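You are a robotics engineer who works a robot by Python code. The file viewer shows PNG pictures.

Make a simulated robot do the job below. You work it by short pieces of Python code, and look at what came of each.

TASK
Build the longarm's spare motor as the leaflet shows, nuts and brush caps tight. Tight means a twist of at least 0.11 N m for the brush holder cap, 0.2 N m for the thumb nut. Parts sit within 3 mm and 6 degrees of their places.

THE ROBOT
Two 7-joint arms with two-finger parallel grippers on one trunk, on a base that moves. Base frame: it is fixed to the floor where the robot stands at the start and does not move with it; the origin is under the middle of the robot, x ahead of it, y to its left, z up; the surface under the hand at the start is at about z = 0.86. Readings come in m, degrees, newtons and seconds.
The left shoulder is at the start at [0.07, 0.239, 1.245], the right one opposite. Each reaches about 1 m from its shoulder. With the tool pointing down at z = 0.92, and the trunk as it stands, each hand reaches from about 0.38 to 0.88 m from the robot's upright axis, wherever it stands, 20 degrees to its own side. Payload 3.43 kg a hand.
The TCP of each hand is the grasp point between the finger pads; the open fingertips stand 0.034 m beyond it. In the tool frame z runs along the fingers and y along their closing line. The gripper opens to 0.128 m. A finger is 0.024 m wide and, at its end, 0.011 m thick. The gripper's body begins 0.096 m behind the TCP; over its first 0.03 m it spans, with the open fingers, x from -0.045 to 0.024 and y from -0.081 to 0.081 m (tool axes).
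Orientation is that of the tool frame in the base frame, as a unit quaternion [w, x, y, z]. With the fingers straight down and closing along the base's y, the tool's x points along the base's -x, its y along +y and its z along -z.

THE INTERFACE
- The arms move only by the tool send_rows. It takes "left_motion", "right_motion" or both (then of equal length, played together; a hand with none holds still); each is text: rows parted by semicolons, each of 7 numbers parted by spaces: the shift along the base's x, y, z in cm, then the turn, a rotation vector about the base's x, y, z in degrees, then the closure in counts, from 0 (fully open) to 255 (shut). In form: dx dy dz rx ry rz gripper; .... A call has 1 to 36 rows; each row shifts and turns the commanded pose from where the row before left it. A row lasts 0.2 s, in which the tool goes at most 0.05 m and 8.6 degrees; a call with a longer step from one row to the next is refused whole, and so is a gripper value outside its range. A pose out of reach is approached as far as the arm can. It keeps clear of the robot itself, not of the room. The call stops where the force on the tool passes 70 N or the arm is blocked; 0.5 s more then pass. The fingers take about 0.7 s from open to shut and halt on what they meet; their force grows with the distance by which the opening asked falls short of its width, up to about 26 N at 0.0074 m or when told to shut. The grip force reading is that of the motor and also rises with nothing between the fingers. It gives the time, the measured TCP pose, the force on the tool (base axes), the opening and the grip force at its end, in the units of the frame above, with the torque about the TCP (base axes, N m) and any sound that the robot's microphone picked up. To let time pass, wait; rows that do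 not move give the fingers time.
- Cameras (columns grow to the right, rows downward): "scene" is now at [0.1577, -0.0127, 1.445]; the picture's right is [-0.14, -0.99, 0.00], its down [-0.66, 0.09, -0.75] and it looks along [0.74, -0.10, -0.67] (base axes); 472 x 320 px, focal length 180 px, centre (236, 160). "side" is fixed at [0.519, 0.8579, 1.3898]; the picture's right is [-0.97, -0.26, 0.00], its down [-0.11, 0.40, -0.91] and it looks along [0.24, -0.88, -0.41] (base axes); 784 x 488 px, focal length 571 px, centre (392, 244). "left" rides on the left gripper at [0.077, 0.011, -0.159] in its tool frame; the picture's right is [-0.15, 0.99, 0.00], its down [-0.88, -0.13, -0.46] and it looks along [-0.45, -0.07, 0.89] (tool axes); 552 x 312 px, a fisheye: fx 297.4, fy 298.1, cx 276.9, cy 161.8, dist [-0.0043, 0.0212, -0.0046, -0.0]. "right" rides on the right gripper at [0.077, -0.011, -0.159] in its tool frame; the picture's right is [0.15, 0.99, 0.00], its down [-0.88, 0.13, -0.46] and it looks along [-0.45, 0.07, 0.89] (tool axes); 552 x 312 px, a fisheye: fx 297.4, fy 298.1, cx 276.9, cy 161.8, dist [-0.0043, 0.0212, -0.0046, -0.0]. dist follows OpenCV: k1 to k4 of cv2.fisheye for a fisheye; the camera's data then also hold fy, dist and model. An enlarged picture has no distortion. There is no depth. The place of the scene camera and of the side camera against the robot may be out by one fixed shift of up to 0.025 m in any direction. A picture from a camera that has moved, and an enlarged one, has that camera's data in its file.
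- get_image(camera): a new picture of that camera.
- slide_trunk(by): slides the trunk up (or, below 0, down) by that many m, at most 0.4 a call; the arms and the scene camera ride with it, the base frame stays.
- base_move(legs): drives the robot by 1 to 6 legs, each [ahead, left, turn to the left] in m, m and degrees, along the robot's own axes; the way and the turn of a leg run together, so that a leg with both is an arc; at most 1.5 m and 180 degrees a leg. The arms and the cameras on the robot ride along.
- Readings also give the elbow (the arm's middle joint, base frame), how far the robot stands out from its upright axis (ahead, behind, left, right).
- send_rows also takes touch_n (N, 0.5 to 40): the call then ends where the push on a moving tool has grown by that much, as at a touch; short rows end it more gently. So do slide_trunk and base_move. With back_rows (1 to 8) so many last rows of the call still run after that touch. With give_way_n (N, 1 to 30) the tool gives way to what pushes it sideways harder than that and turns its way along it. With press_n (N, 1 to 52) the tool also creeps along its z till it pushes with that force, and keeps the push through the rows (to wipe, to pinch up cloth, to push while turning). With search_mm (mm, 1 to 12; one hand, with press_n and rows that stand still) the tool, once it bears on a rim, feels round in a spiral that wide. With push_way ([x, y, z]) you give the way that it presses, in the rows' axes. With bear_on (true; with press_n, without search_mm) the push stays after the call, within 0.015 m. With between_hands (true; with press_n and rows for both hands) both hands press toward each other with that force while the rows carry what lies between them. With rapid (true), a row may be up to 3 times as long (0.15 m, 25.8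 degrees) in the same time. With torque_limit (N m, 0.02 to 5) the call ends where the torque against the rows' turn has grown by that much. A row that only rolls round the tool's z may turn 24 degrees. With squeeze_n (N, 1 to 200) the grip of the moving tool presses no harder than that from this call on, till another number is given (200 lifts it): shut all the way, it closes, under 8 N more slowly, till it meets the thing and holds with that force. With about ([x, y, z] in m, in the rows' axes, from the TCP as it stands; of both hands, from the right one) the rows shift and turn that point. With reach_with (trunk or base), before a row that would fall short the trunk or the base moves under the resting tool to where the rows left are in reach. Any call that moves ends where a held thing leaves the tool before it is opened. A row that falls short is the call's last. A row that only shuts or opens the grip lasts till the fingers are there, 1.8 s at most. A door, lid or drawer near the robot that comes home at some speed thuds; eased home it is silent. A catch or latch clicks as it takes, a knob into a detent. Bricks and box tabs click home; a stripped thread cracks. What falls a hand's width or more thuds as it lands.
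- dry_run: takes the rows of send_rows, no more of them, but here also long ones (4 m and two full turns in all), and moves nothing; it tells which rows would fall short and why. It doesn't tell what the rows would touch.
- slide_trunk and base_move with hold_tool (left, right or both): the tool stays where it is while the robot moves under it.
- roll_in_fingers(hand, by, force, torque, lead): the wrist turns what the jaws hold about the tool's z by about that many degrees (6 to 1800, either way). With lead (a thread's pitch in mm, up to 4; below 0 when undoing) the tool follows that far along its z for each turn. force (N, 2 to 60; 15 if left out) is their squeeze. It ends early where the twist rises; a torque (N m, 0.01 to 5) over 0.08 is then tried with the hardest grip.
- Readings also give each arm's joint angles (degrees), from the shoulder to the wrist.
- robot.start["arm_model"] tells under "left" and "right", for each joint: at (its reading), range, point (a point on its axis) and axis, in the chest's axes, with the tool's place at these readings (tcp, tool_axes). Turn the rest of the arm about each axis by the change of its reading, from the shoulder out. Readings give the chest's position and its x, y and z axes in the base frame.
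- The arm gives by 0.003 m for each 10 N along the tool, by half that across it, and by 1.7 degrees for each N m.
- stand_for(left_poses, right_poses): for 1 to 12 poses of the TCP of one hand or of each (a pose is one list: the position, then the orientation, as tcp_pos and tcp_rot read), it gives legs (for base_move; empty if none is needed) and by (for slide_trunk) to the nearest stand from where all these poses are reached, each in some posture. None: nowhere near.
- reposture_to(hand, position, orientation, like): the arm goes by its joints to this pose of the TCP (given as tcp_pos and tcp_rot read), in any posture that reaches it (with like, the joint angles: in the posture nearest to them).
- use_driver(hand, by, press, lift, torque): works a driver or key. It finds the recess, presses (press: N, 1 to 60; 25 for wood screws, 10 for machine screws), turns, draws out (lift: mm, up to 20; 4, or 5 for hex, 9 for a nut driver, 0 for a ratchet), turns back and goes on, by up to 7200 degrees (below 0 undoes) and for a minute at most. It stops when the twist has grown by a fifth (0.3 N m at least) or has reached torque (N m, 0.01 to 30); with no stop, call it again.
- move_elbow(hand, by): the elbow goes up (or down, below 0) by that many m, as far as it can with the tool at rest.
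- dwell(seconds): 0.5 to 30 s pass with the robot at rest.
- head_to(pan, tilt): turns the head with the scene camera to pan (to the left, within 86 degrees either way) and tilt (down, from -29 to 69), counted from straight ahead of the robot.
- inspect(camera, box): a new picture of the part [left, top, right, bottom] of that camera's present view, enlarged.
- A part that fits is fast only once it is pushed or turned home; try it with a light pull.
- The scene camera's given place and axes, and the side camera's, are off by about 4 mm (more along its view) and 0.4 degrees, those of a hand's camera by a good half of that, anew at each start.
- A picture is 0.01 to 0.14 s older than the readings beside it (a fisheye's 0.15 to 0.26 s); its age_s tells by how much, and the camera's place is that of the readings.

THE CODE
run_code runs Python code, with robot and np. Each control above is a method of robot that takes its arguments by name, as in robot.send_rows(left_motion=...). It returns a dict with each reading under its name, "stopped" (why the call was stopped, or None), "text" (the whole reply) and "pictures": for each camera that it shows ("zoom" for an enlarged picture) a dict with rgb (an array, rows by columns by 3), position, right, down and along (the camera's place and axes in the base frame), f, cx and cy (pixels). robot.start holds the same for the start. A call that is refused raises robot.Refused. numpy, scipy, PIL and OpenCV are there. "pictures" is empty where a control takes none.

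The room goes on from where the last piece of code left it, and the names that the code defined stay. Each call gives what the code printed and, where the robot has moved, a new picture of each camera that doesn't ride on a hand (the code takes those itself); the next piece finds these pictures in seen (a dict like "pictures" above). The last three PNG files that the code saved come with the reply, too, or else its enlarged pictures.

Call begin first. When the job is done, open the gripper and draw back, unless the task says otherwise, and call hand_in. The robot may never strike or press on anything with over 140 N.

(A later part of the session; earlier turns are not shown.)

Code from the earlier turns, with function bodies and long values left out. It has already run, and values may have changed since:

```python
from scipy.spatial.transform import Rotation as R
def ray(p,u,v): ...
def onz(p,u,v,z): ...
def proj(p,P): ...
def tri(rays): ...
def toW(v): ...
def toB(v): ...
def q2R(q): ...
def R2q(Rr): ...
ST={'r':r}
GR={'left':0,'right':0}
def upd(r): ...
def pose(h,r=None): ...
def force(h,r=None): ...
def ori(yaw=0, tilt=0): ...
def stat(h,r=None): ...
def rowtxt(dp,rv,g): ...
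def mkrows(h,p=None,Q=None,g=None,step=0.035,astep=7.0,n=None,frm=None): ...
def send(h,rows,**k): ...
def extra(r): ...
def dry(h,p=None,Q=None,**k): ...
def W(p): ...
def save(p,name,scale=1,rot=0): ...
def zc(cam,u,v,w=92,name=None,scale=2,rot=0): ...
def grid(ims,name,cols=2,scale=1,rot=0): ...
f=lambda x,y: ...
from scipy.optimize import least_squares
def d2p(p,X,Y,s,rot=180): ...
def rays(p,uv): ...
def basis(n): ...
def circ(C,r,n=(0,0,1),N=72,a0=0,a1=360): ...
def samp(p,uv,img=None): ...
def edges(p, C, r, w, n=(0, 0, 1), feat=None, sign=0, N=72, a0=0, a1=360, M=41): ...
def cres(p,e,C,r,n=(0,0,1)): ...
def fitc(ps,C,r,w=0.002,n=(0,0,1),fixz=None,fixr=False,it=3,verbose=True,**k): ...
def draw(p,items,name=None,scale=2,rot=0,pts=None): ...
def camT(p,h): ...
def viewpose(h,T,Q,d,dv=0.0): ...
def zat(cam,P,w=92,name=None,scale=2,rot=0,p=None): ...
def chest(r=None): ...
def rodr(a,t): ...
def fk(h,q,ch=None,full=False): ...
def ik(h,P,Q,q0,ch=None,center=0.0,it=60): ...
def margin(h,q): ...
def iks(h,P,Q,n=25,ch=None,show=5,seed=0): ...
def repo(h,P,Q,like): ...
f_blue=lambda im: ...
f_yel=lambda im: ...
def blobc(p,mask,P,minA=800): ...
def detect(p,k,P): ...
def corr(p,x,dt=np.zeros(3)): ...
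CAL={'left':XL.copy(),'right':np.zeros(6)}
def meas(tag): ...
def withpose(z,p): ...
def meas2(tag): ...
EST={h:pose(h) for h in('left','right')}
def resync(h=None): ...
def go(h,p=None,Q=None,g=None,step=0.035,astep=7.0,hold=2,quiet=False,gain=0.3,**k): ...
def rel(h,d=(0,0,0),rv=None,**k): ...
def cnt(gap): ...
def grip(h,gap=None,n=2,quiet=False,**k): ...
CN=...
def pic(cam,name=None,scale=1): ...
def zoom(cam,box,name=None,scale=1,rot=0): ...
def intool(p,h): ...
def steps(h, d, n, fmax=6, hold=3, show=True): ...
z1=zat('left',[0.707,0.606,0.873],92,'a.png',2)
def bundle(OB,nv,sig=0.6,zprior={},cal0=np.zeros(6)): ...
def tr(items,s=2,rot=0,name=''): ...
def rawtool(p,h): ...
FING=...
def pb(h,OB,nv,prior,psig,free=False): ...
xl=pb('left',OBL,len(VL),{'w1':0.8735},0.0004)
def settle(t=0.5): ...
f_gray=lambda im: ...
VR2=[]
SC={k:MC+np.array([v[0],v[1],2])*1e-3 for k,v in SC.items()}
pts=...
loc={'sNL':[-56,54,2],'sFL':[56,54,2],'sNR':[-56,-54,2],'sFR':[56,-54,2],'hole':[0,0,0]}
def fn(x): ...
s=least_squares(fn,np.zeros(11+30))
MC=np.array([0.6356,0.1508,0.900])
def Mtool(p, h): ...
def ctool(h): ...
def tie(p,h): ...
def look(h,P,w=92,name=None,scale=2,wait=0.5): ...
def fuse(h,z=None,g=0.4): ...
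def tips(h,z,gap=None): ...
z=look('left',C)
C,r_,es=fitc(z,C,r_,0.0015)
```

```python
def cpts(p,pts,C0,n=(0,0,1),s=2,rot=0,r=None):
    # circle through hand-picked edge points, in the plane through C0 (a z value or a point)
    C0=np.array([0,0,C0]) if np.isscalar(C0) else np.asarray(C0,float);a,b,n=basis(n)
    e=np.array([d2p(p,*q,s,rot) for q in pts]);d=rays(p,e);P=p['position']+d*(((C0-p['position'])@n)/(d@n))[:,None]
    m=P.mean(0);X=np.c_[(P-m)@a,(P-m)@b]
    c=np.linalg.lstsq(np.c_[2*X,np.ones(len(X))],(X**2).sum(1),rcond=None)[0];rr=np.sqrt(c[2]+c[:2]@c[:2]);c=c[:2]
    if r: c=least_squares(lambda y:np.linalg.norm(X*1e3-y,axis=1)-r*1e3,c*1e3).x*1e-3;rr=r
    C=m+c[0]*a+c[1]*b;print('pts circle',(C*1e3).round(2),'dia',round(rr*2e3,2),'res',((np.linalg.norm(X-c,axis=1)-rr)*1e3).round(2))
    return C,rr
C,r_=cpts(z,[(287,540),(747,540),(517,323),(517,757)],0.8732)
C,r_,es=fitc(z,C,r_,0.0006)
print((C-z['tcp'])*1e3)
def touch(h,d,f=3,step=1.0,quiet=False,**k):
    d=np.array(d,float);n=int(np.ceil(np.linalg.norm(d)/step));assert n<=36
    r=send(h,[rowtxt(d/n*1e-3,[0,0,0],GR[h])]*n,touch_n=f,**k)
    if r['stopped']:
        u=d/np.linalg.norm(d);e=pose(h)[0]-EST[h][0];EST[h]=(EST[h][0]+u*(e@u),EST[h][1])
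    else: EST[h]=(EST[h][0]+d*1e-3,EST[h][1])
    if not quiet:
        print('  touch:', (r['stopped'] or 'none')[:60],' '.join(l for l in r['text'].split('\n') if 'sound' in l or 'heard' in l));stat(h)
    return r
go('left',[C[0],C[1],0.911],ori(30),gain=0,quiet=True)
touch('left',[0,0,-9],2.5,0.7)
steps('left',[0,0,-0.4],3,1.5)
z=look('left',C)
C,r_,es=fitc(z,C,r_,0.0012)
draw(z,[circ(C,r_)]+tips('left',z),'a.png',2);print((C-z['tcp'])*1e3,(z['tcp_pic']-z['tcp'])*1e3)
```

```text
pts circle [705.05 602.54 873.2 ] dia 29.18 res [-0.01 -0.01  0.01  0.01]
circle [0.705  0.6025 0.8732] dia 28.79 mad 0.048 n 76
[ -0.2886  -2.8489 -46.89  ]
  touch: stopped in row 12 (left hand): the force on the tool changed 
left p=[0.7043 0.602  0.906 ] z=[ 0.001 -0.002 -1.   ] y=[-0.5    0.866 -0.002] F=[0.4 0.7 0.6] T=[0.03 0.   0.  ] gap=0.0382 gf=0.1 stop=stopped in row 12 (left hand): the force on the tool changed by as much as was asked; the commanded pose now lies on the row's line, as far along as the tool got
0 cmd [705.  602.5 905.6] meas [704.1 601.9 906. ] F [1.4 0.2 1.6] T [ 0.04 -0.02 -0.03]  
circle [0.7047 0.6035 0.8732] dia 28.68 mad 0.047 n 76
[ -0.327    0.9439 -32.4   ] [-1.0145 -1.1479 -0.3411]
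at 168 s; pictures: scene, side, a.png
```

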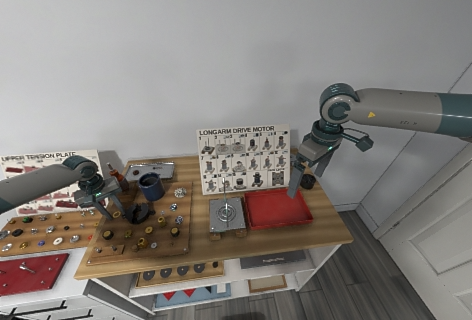

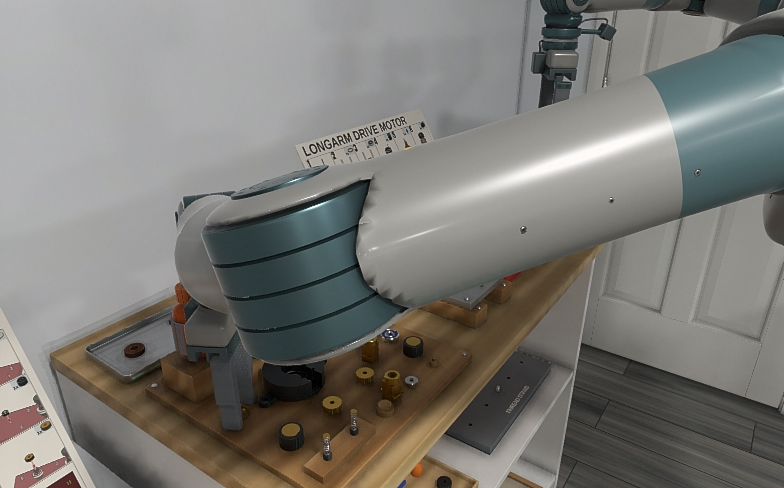

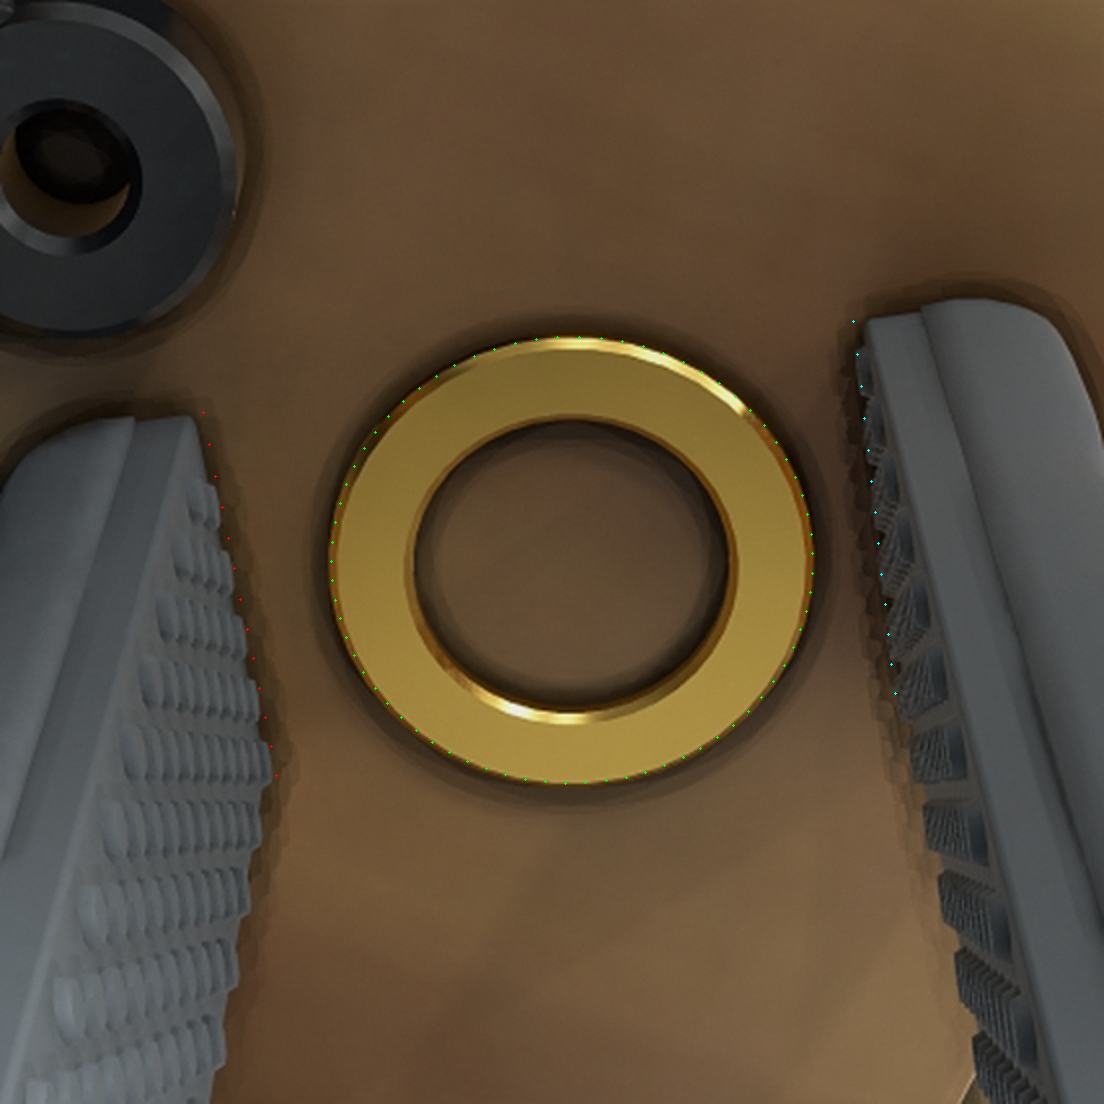

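```python
grip('left',None,n=3,squeeze_n=10)
rel('left',[0,0,15],step=0.004)
z=look('left',C+[0,0,0.015])
C2,r2,es=fitc(z,C+[0,0,0.0146],r_,0.0015)
draw(z,[circ(C2,r2)]+tips('left',z),'a.png',2);print((C2-z['tcp'])*1e3)
```

```text
>> left joints allow a turn about the tool's z of: [230.0, -110.0]
left p=[0.7038 0.6028 0.9068] z=[ 0.002  0.001 -1.   ] y=[-0.5    0.866 -0.   ] F=[0.4 0.5 3.2] T=[ 0.03 -0.03  0.04] gap=0.0274 gf=10.7 stop=None
  >> left joints allow a turn about the tool's z of: [230.0, -110.0]
left p=[0.705  0.6015 0.9215] z=[ 0.001 -0.002 -1.   ] y=[-0.498  0.867 -0.002] F=[0.1 0.1 0.5] T=[0.   0.   0.04] gap=0.0274 gf=10.2 stop=None
     err [-0.  -1.   0.9] [-0.1  -0.05 -0.13]
circle [0.7047 0.6034 0.8878] dia 27.65 mad 0.17 n 49
[ -0.3059   0.9246 -32.8   ]
at 172 s; pictures: scene, side, a.png
```

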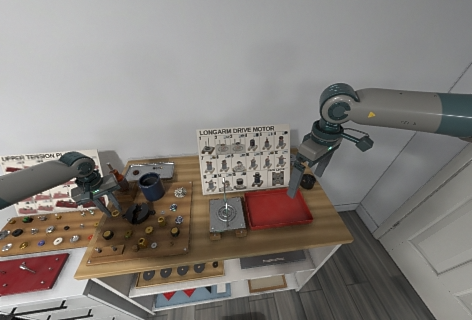

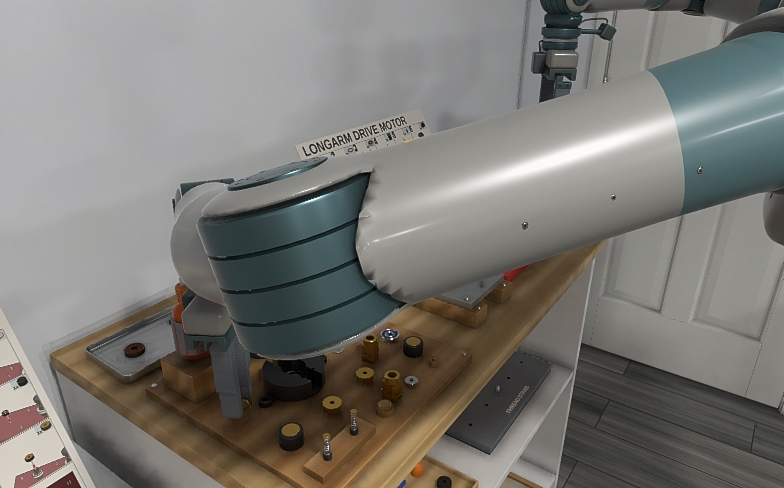

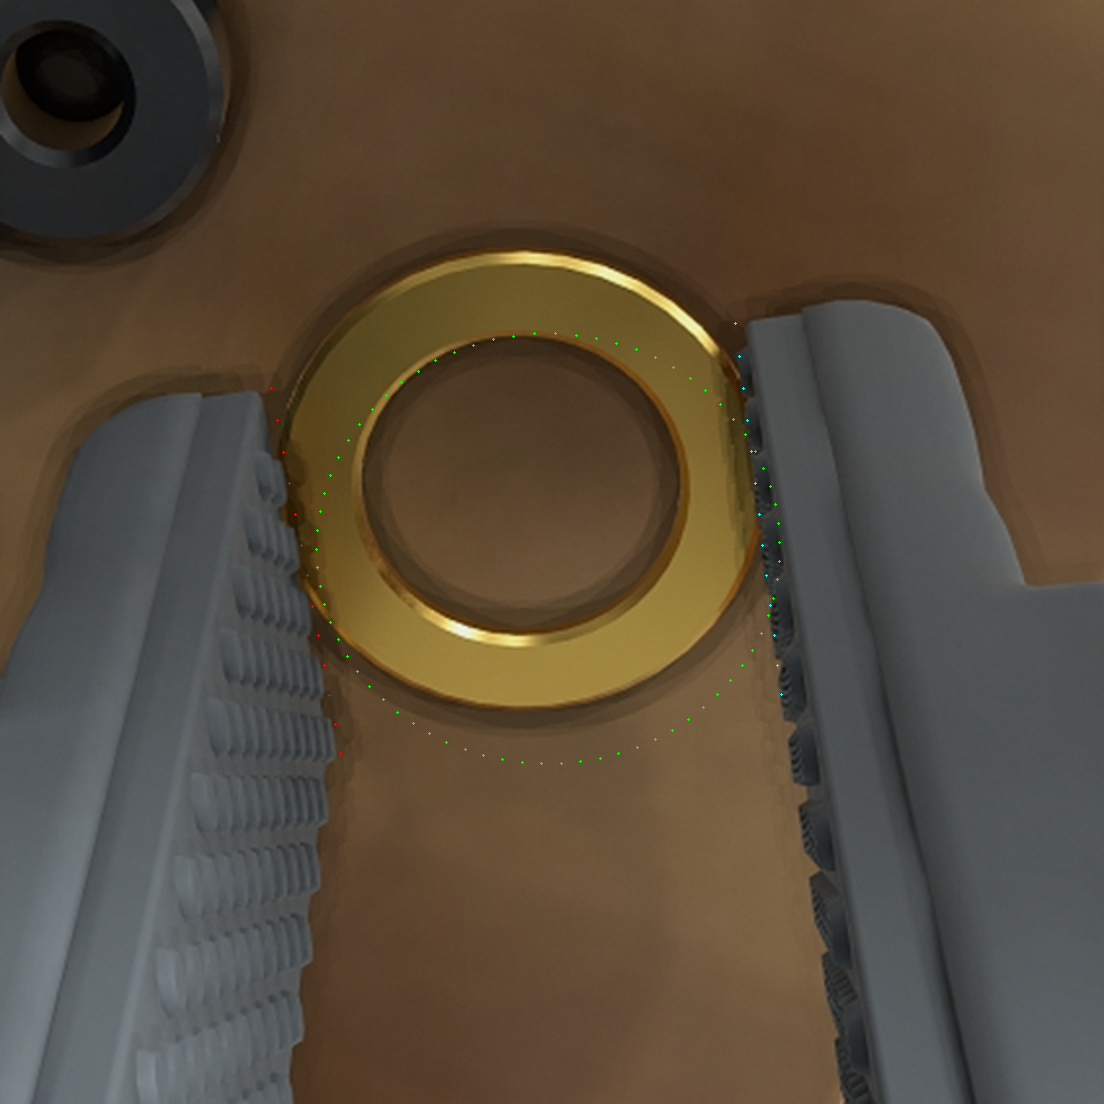

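```python
def tlook(h,P=(0,0,0.033),w=92,wait=0.5):
    if wait: settle(wait)
    pt=intool({**robot.get_image(camera=h)['pictures'][h]},h);u,v=proj(pt,P)
    u=min(max(u,w/2),552-w/2);v=min(max(v,w/2),312-w/2)
    z=intool(zoom(h,[u-w/2,v-w/2,u+w/2,v+w/2]),h);z['M']=np.eye(3);z['tcp']=np.zeros(3);return z
def fit3(p,C,r,w=0.0008,n=(0,0,1),fixr=False,fixz=False,**k):
    # circle with free tilt
    C=np.array(C,float);n=np.array(n,float)
    for j in range(3):
        e=edges(p,C,r,w,n,N=144,**k);a,b,n=basis(n)
        def un(x): return C+(x[0]*a+x[1]*b+(0 if fixz else x[2])*n)*1e-3, r+(0 if fixr else x[3])*1e-3, n+np.radians(x[4])*a+np.radians(x[5])*b
        fn=lambda x:np.r_[cres(p,e,*un(x))*1e3,x*1e-3]
        s=least_squares(fn,np.zeros(6),loss='soft_l1',f_scale=0.1);s=least_squares(fn,s.x,loss='cauchy',f_scale=0.06);C,r,n=un(s.x);n/=np.linalg.norm(n)
    print('fit3',(C*1e3).round(2),'dia',round(r*2e3,2),'n',n.round(3),'mad',np.median(abs(s.fun)).round(3));return C,r,n
zt=intool(z,'left')
Cs,rs=cpts(zt,[(523,249),(523,708),(283,470),(350,650),(700,640),(690,315)],0.0328)
Cs,rs,_=fitc(zt,Cs,rs,0.0006)
fit3(zt,Cs,0.01434,fixr=True)
settle(2)
zt=tlook('left');Cs,rs,_=fitc(zt,Cs,rs,0.001)
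draw(zt,[circ(Cs,rs)],'a.png',2);
```

```text
pts circle [ 4.14  0.06 32.8 ] dia 28.96 res [ 0.16 -0.16 -0.27  0.32  0.02 -0.07]
circle [0.0041 0.0002 0.0328] dia 28.62 mad 0.092 n 74
fit3 [ 3.38  0.05 34.96] dia 28.68 n [-0.042  0.027  0.999] mad 0.089
circle [0.0041 0.0003 0.0328] dia 28.63 mad 0.089 n 75
at 174 s; pictures: scene, side, a.png
```

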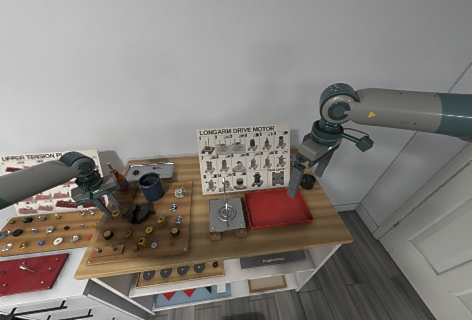

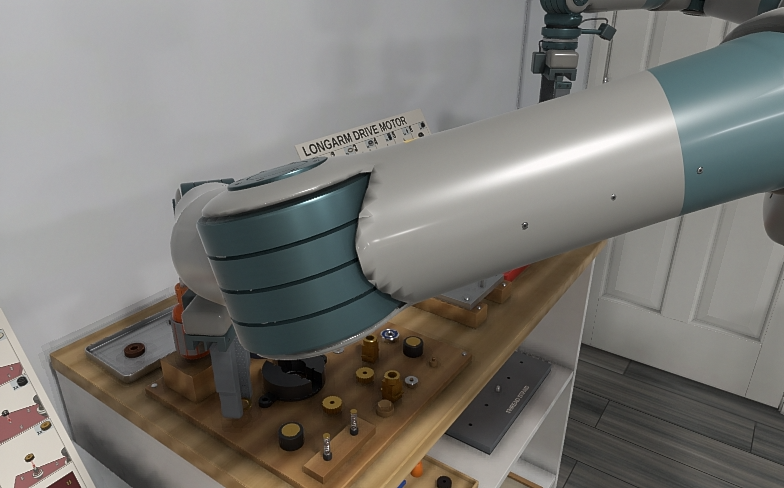

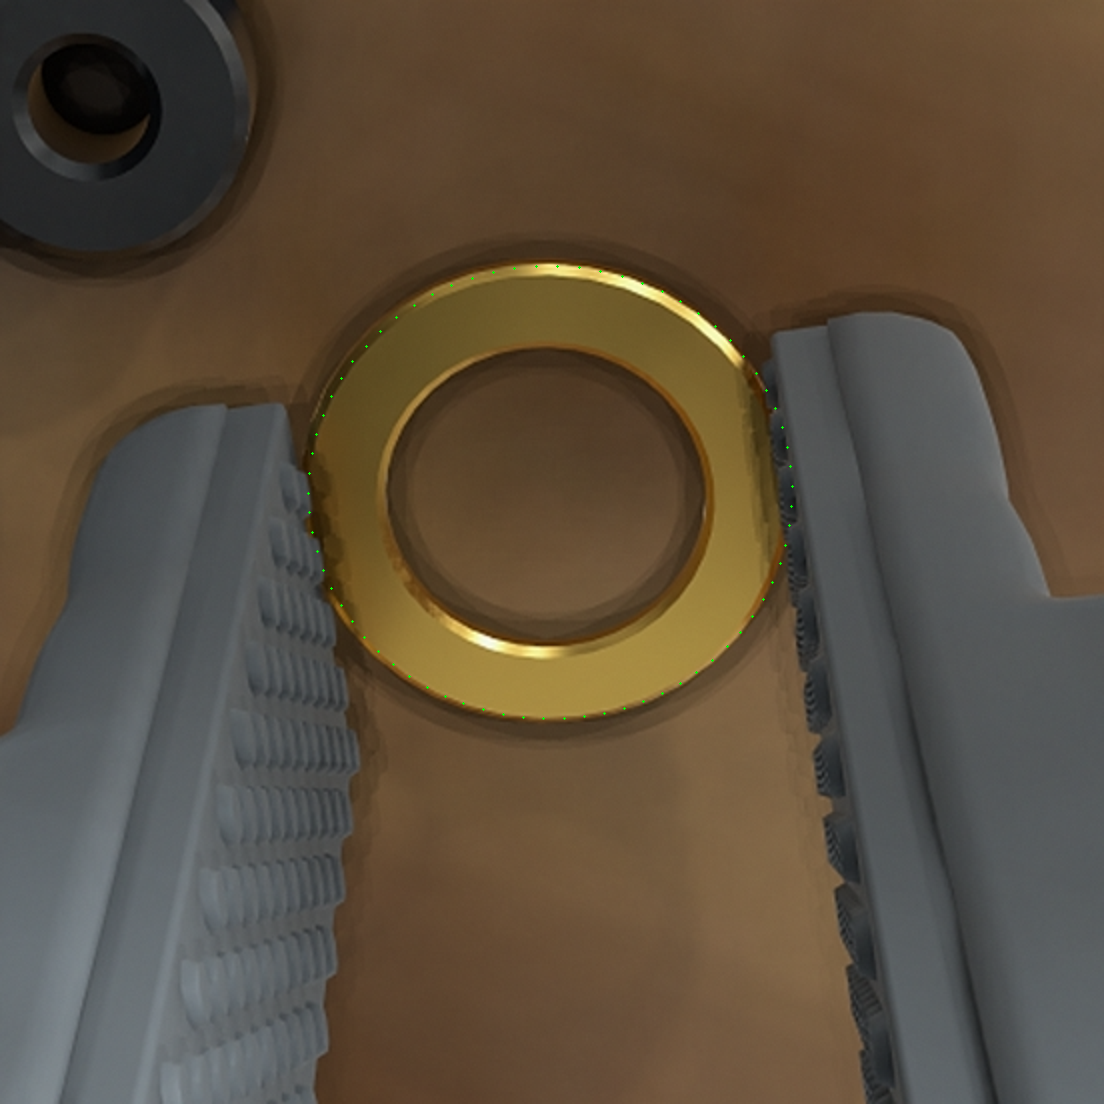

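```python
go('left',[0.69,0.60,0.99],ori(30),step=0.015,quiet=True)
go('left',[0.64,0.33,1.0],ori(0),step=0.025,astep=4,quiet=True)
P=MC-ori(0).apply(Cs);P[2]=1.0
go('left',P,ori(0),step=0.025,quiet=True)
zt=tlook('left');Cs,rs,_=fitc(zt,Cs,rs,0.001)
go('left',[P[0],P[1],0.965],ori(0),step=0.015)
touch('left',[0,0,-18],3,2)
z=look('left',MC+[0,0,0.008])
sh=z['tcp']+z['M']@Cs
draw(z,[circ(sh,rs),circ(MC+[0,0,0.006],0.0195),circ(MC+[0,0,0.006],0.015)],'a.png',2);print(sh,(z['tcp_pic']-z['tcp'])*1e3)
zc('right',276,156,300,'b.png',2,180);
```

```text
left p=[0.6871 0.5977 0.9896] z=[ 0.001 -0.002 -1.   ] y=[-0.498  0.867 -0.002] F=[-0.2  0.   0.5] T=[-0.03 -0.03  0.02] gap=0.0274 gf=10.1 stop=None
     err [-2.9 -2.3 -0.4] [-0.1  -0.05 -0.13]
circle [ 0.0038 -0.0002  0.0328] dia 28.19 mad 0.048 n 75
  >> left joints allow a turn about the tool's z of: [250.0, -100.0]
left p=[0.6394 0.1514 0.9639] z=[ 0.002  0.    -1.   ] y=[0.001 1.    0.   ] F=[-0.3 -0.5 -0.4] T=[-0.    0.03 -0.01] gap=0.0274 gf=10.2 stop=None
     err [-0.3  0.9 -1.1] [ 0.02 -0.11 -0.04]
  touch: none 
left p=[0.6394 0.1504 0.947 ] z=[ 0.002 -0.002 -1.   ] y=[ 0.001  1.    -0.002] F=[-0.5 -0.2 -0.8] T=[-0.02 -0.02 -0.02] gap=0.0274 gf=10.1 stop=None
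[0.6358 0.1507 0.9139] [-0.6465 -0.2007 -0.1257]
at 185 s; pictures: scene, side, a.png, b.png
```

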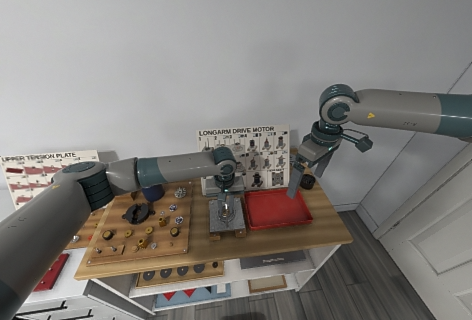

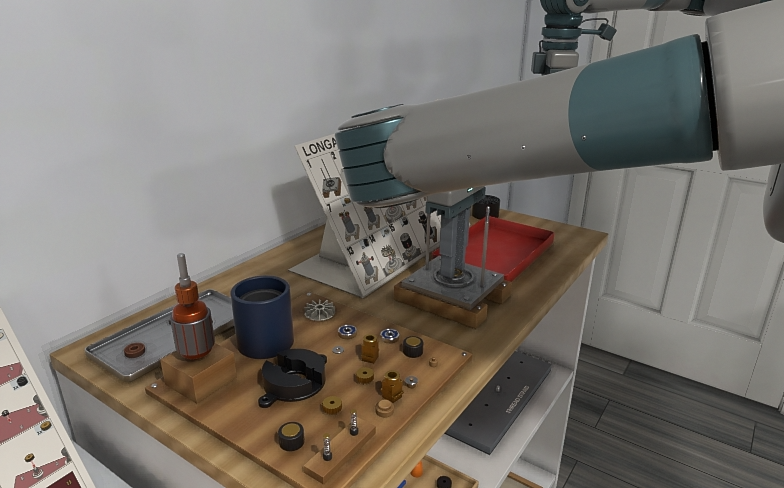

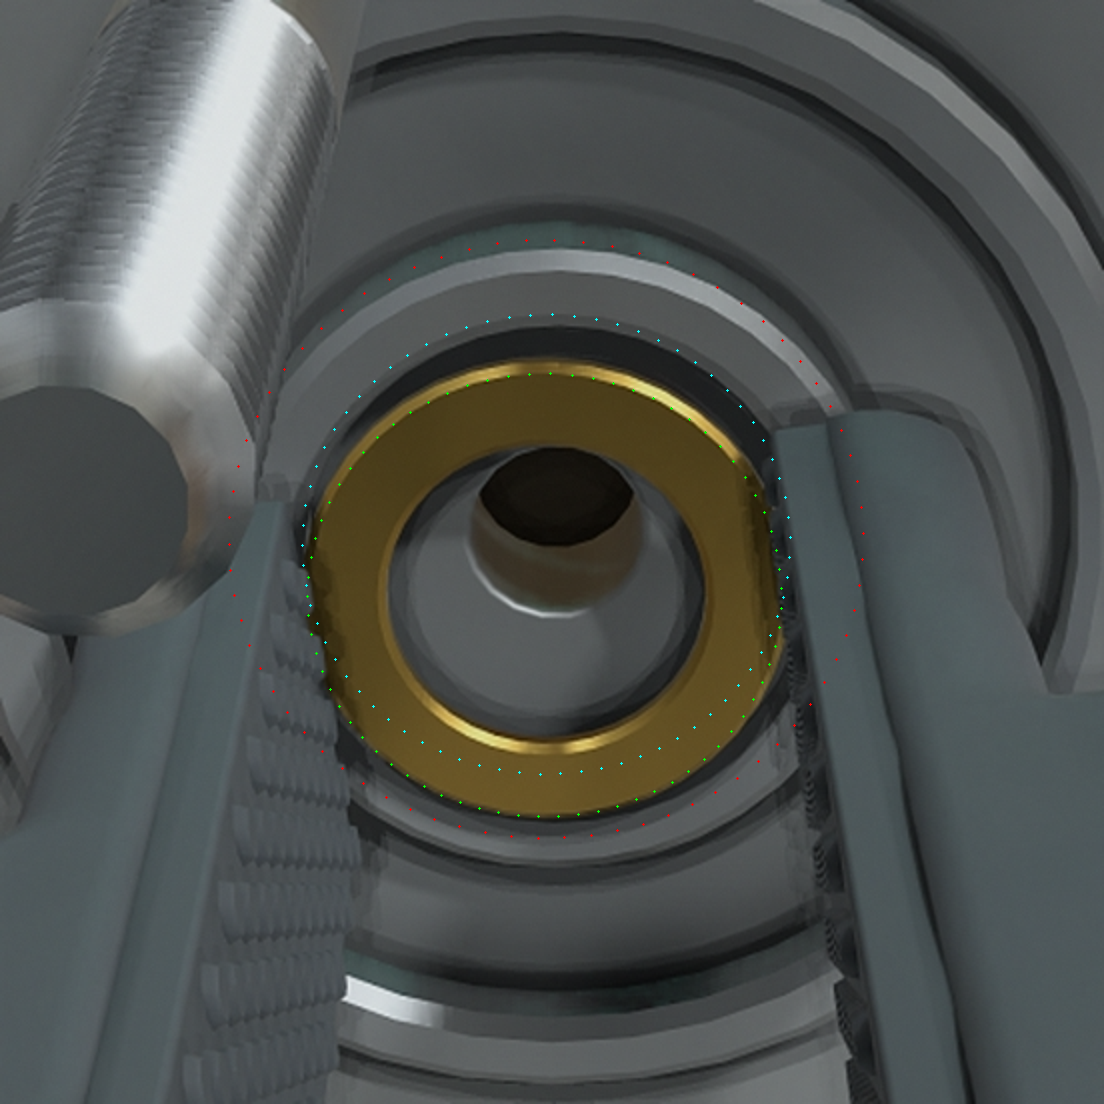

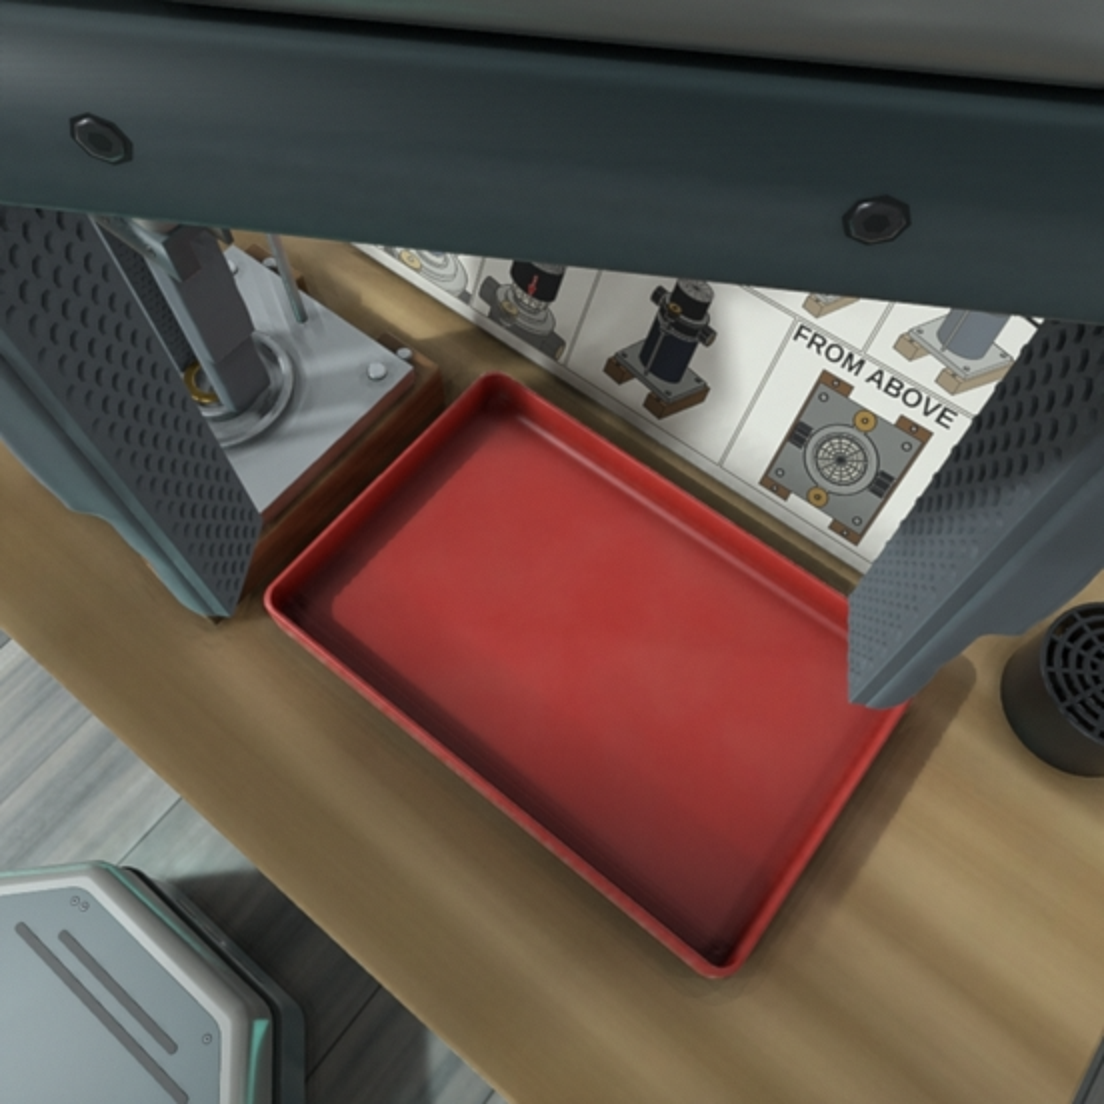

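```python
touch('left',[0,0,-10],2.5,0.7)
z=look('left',MC+[0,0,0.008])
save(z,'a.png',2);print(z['tcp'],(z['tcp_pic']-z['tcp'])*1e3);stat('left')
```

```text
touch: stopped in row 7 (left hand): the force on the tool changed  
left p=[0.6387 0.1497 0.9441] z=[ 0.    -0.002 -1.   ] y=[ 0.001  1.    -0.002] F=[ 0.5 -0.5  0.6] T=[-0.02 -0.02 -0.01] gap=0.0274 gf=10.0 stop=stopped in row 7 (left hand): the force on the tool changed by as much as was asked; the commanded pose now lies on the row's line, as far along as the tool got
[0.6396 0.1508 0.9441] [ 0.3171 -0.7434 -0.3322]
left p=[0.6387 0.1497 0.9441] z=[ 0.002  0.    -1.   ] y=[0.001 1.    0.   ] F=[-0.1  0.4  0.7] T=[-0.03  0.02  0.02] gap=0.0274 gf=10.5 stop=None
at 188 s; pictures: scene, side, a.png
```

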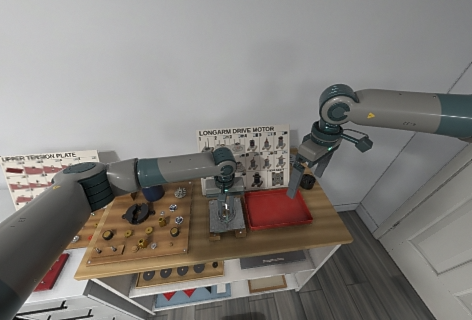

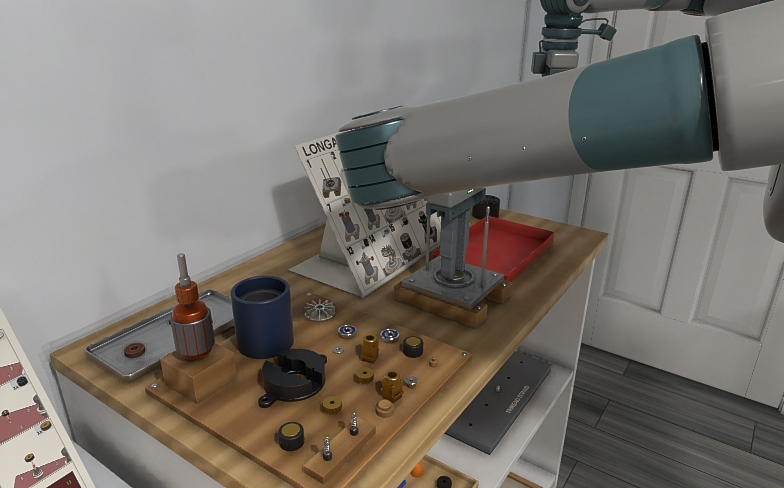

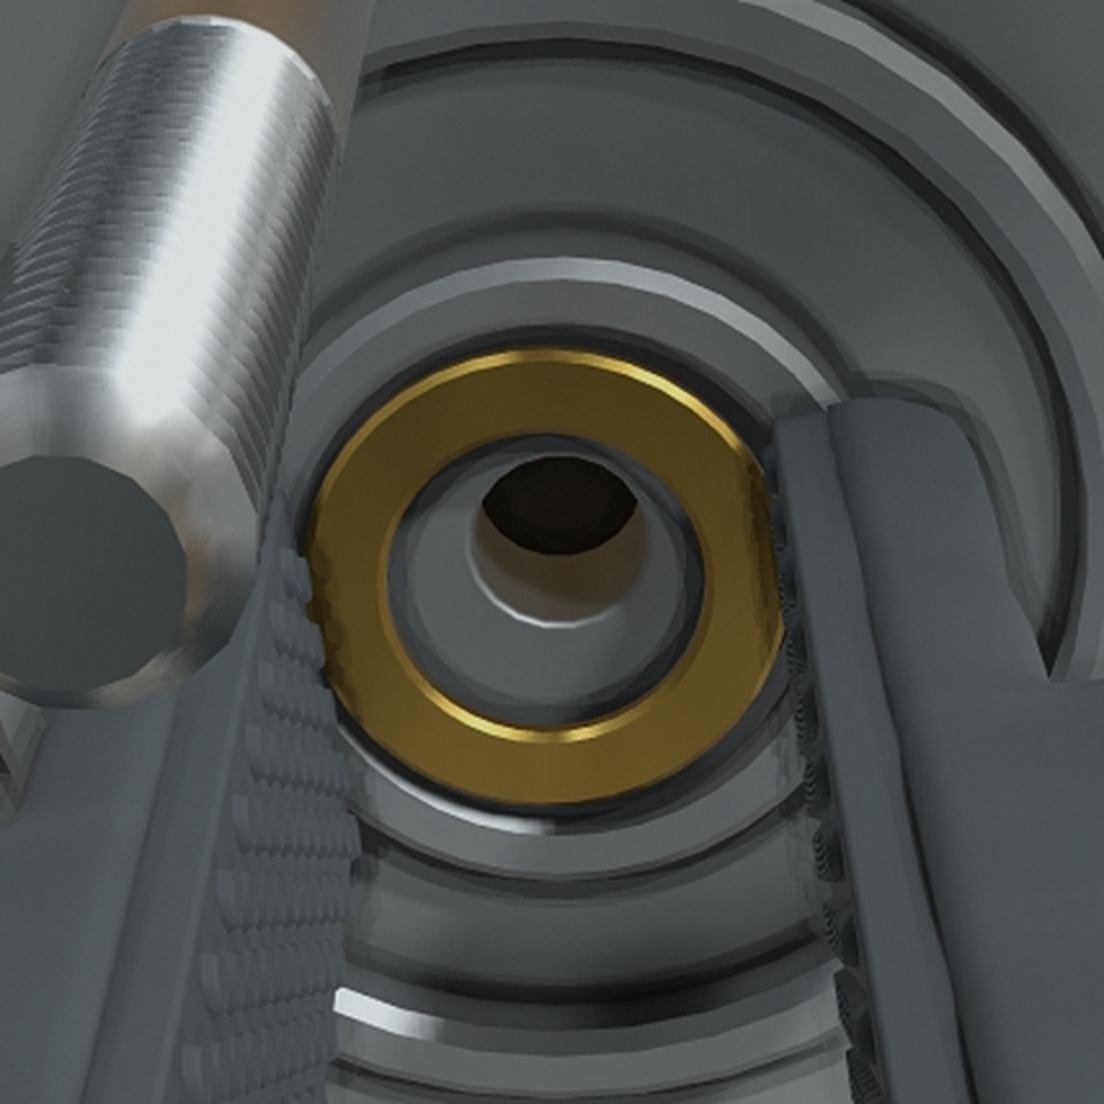

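```python
Cb,rb=cpts(z,[(565,279),(700,307),(780,369),(400,320),(555,871),(400,828),(700,830)],0.9098)
Cb,rb,es=fitc(z,Cb,rb,0.0004)
Ci,ri=cpts(z,[(560,312),(555,833),(400,780),(720,778),(400,362),(720,372)],0.9098)
Ci,ri,es=fitc(z,Ci,ri,0.0004)
Csh,rsh=cpts(z,[(548,348),(548,804),(320,500),(375,740),(725,730),(715,415)],0.9108)
Csh,rsh,_=fitc(z,Csh,rsh,0.0004)
draw(z,[circ(Cb,rb),circ(Ci,ri),circ(Csh,rsh)],'a.png',2);
```

```text
pts circle [636.24 151.33 909.8 ] dia 37.6 res [-0.01  0.24 -0.1  -0.13  0.27 -0.04 -0.25]
circle [0.6365 0.1516 0.9098] dia 37.96 mad 0.018 n 62
pts circle [636.05 151.37 909.8 ] dia 32.79 res [ 0.25  0.24 -0.23 -0.01 -0.01 -0.24]
circle [0.6365 0.1516 0.9098] dia 32.74 mad 0.023 n 60
pts circle [635.71 150.83 910.8 ] dia 28.89 res [ 0.11 -0.01 -0.12  0.09 -0.02 -0.05]
circle [0.6358 0.1509 0.9108] dia 29.07 mad 0.063 n 74
at 188 s; pictures: a.png
```

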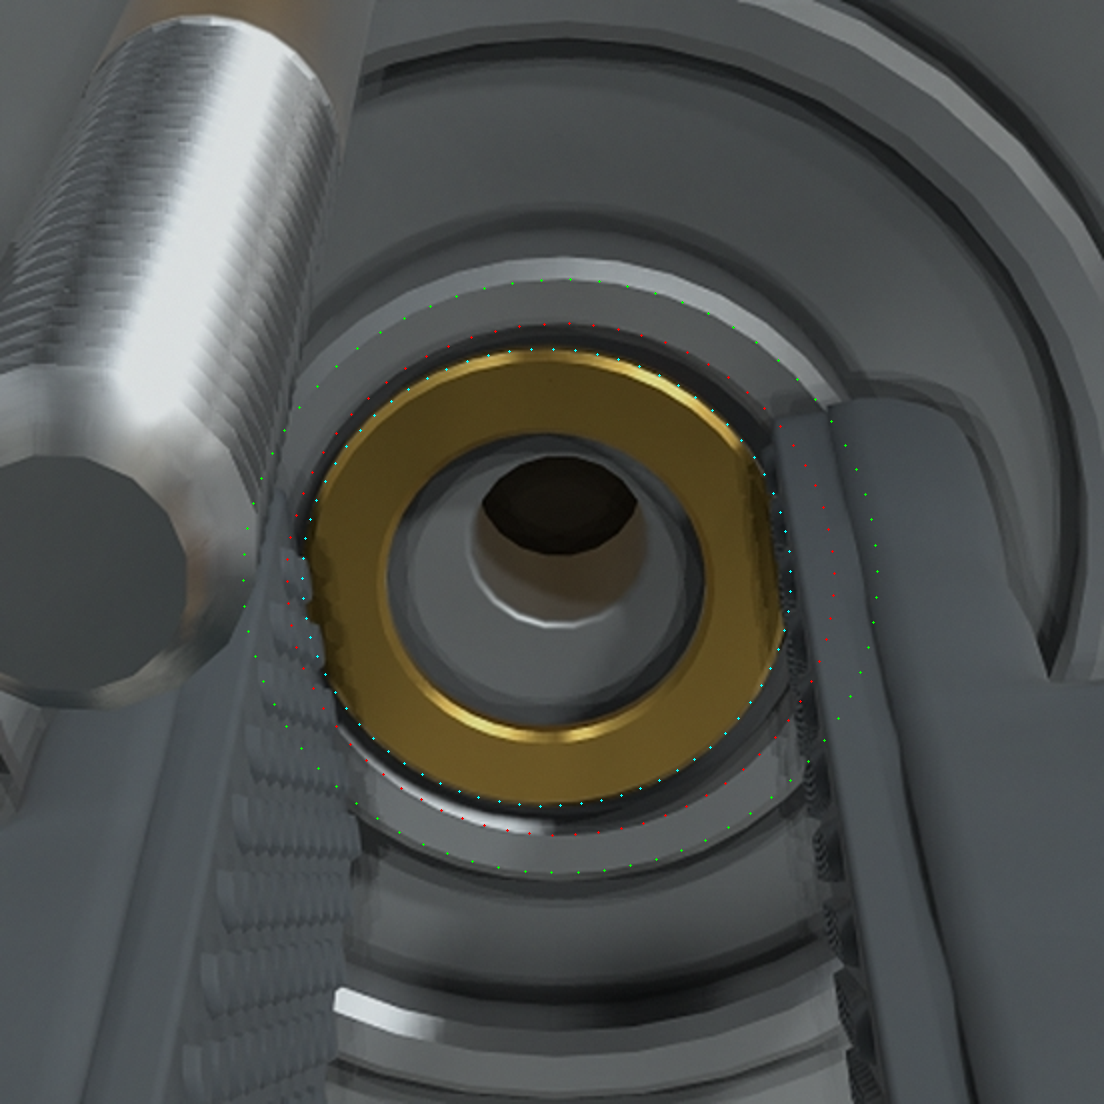

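```python
rel('left',[0.8,0.8,0.3],quiet=True)
z=look('left',MC+[0,0,0.008]);stat('left')
Cb,rb,es=fitc(z,Cb,rb,0.0009)
Ci,ri,es=fitc(z,Cb,ri,0.0004)
Csh,rsh,_=fitc(z,Csh+[0.0008,0.0008,0.0003],rsh,0.0005)
draw(z,[circ(Cb,rb),circ(Ci,ri),circ(Csh,rsh)],'a.png',2);print((Cb-Csh)*1e3)
```

```text
left p=[0.6395 0.1517 0.9446] z=[ 0.002  0.    -1.   ] y=[0.001 1.    0.   ] F=[0.4 0.1 0.3] T=[-0.03 -0.01  0.04] gap=0.0274 gf=10.2 stop=None
circle [0.6371 0.151  0.9098] dia 38.5 mad 0.071 n 60
circle [0.6368 0.1511 0.9098] dia 32.77 mad 0.021 n 63
circle [0.6365 0.1517 0.9111] dia 28.98 mad 0.076 n 76
[ 0.5719 -0.6592 -1.3   ]
at 189 s; pictures: scene, side, a.png
```

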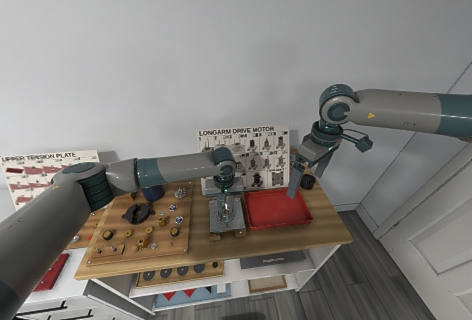

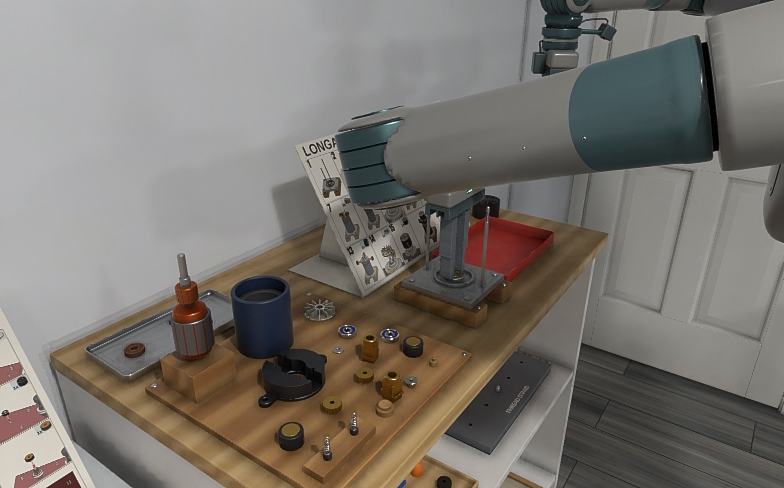

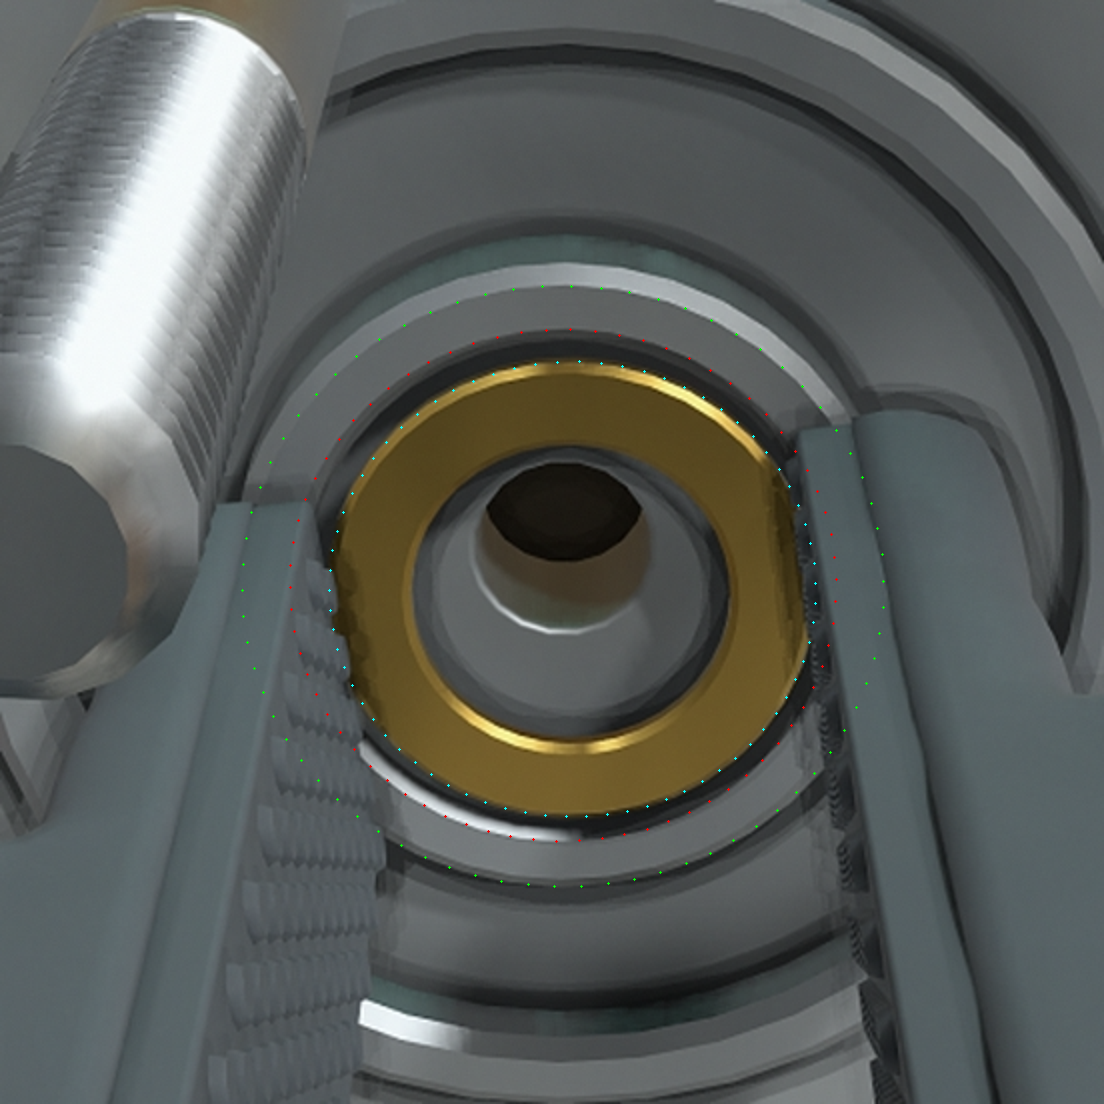

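```python
rel('left',[0.1,-0.45,-0.1],quiet=True,hold=3)
grip('left',0.034,n=3)
rel('left',[0,0,8],quiet=True)
z=look('left',MC+[0,0,0.008],name='a.png')
```

```text
>> left joints allow a turn about the tool's z of: [250.0, -110.0]
left p=[0.6399 0.1505 0.9446] z=[-0.002  0.002 -1.   ] y=[0.001 1.    0.002] F=[-0.4 -0.1  0.1] T=[-0.03 -0.    0.01] gap=0.0343 gf=0.1 stop=None
at 192 s; pictures: scene, side, a.png
```

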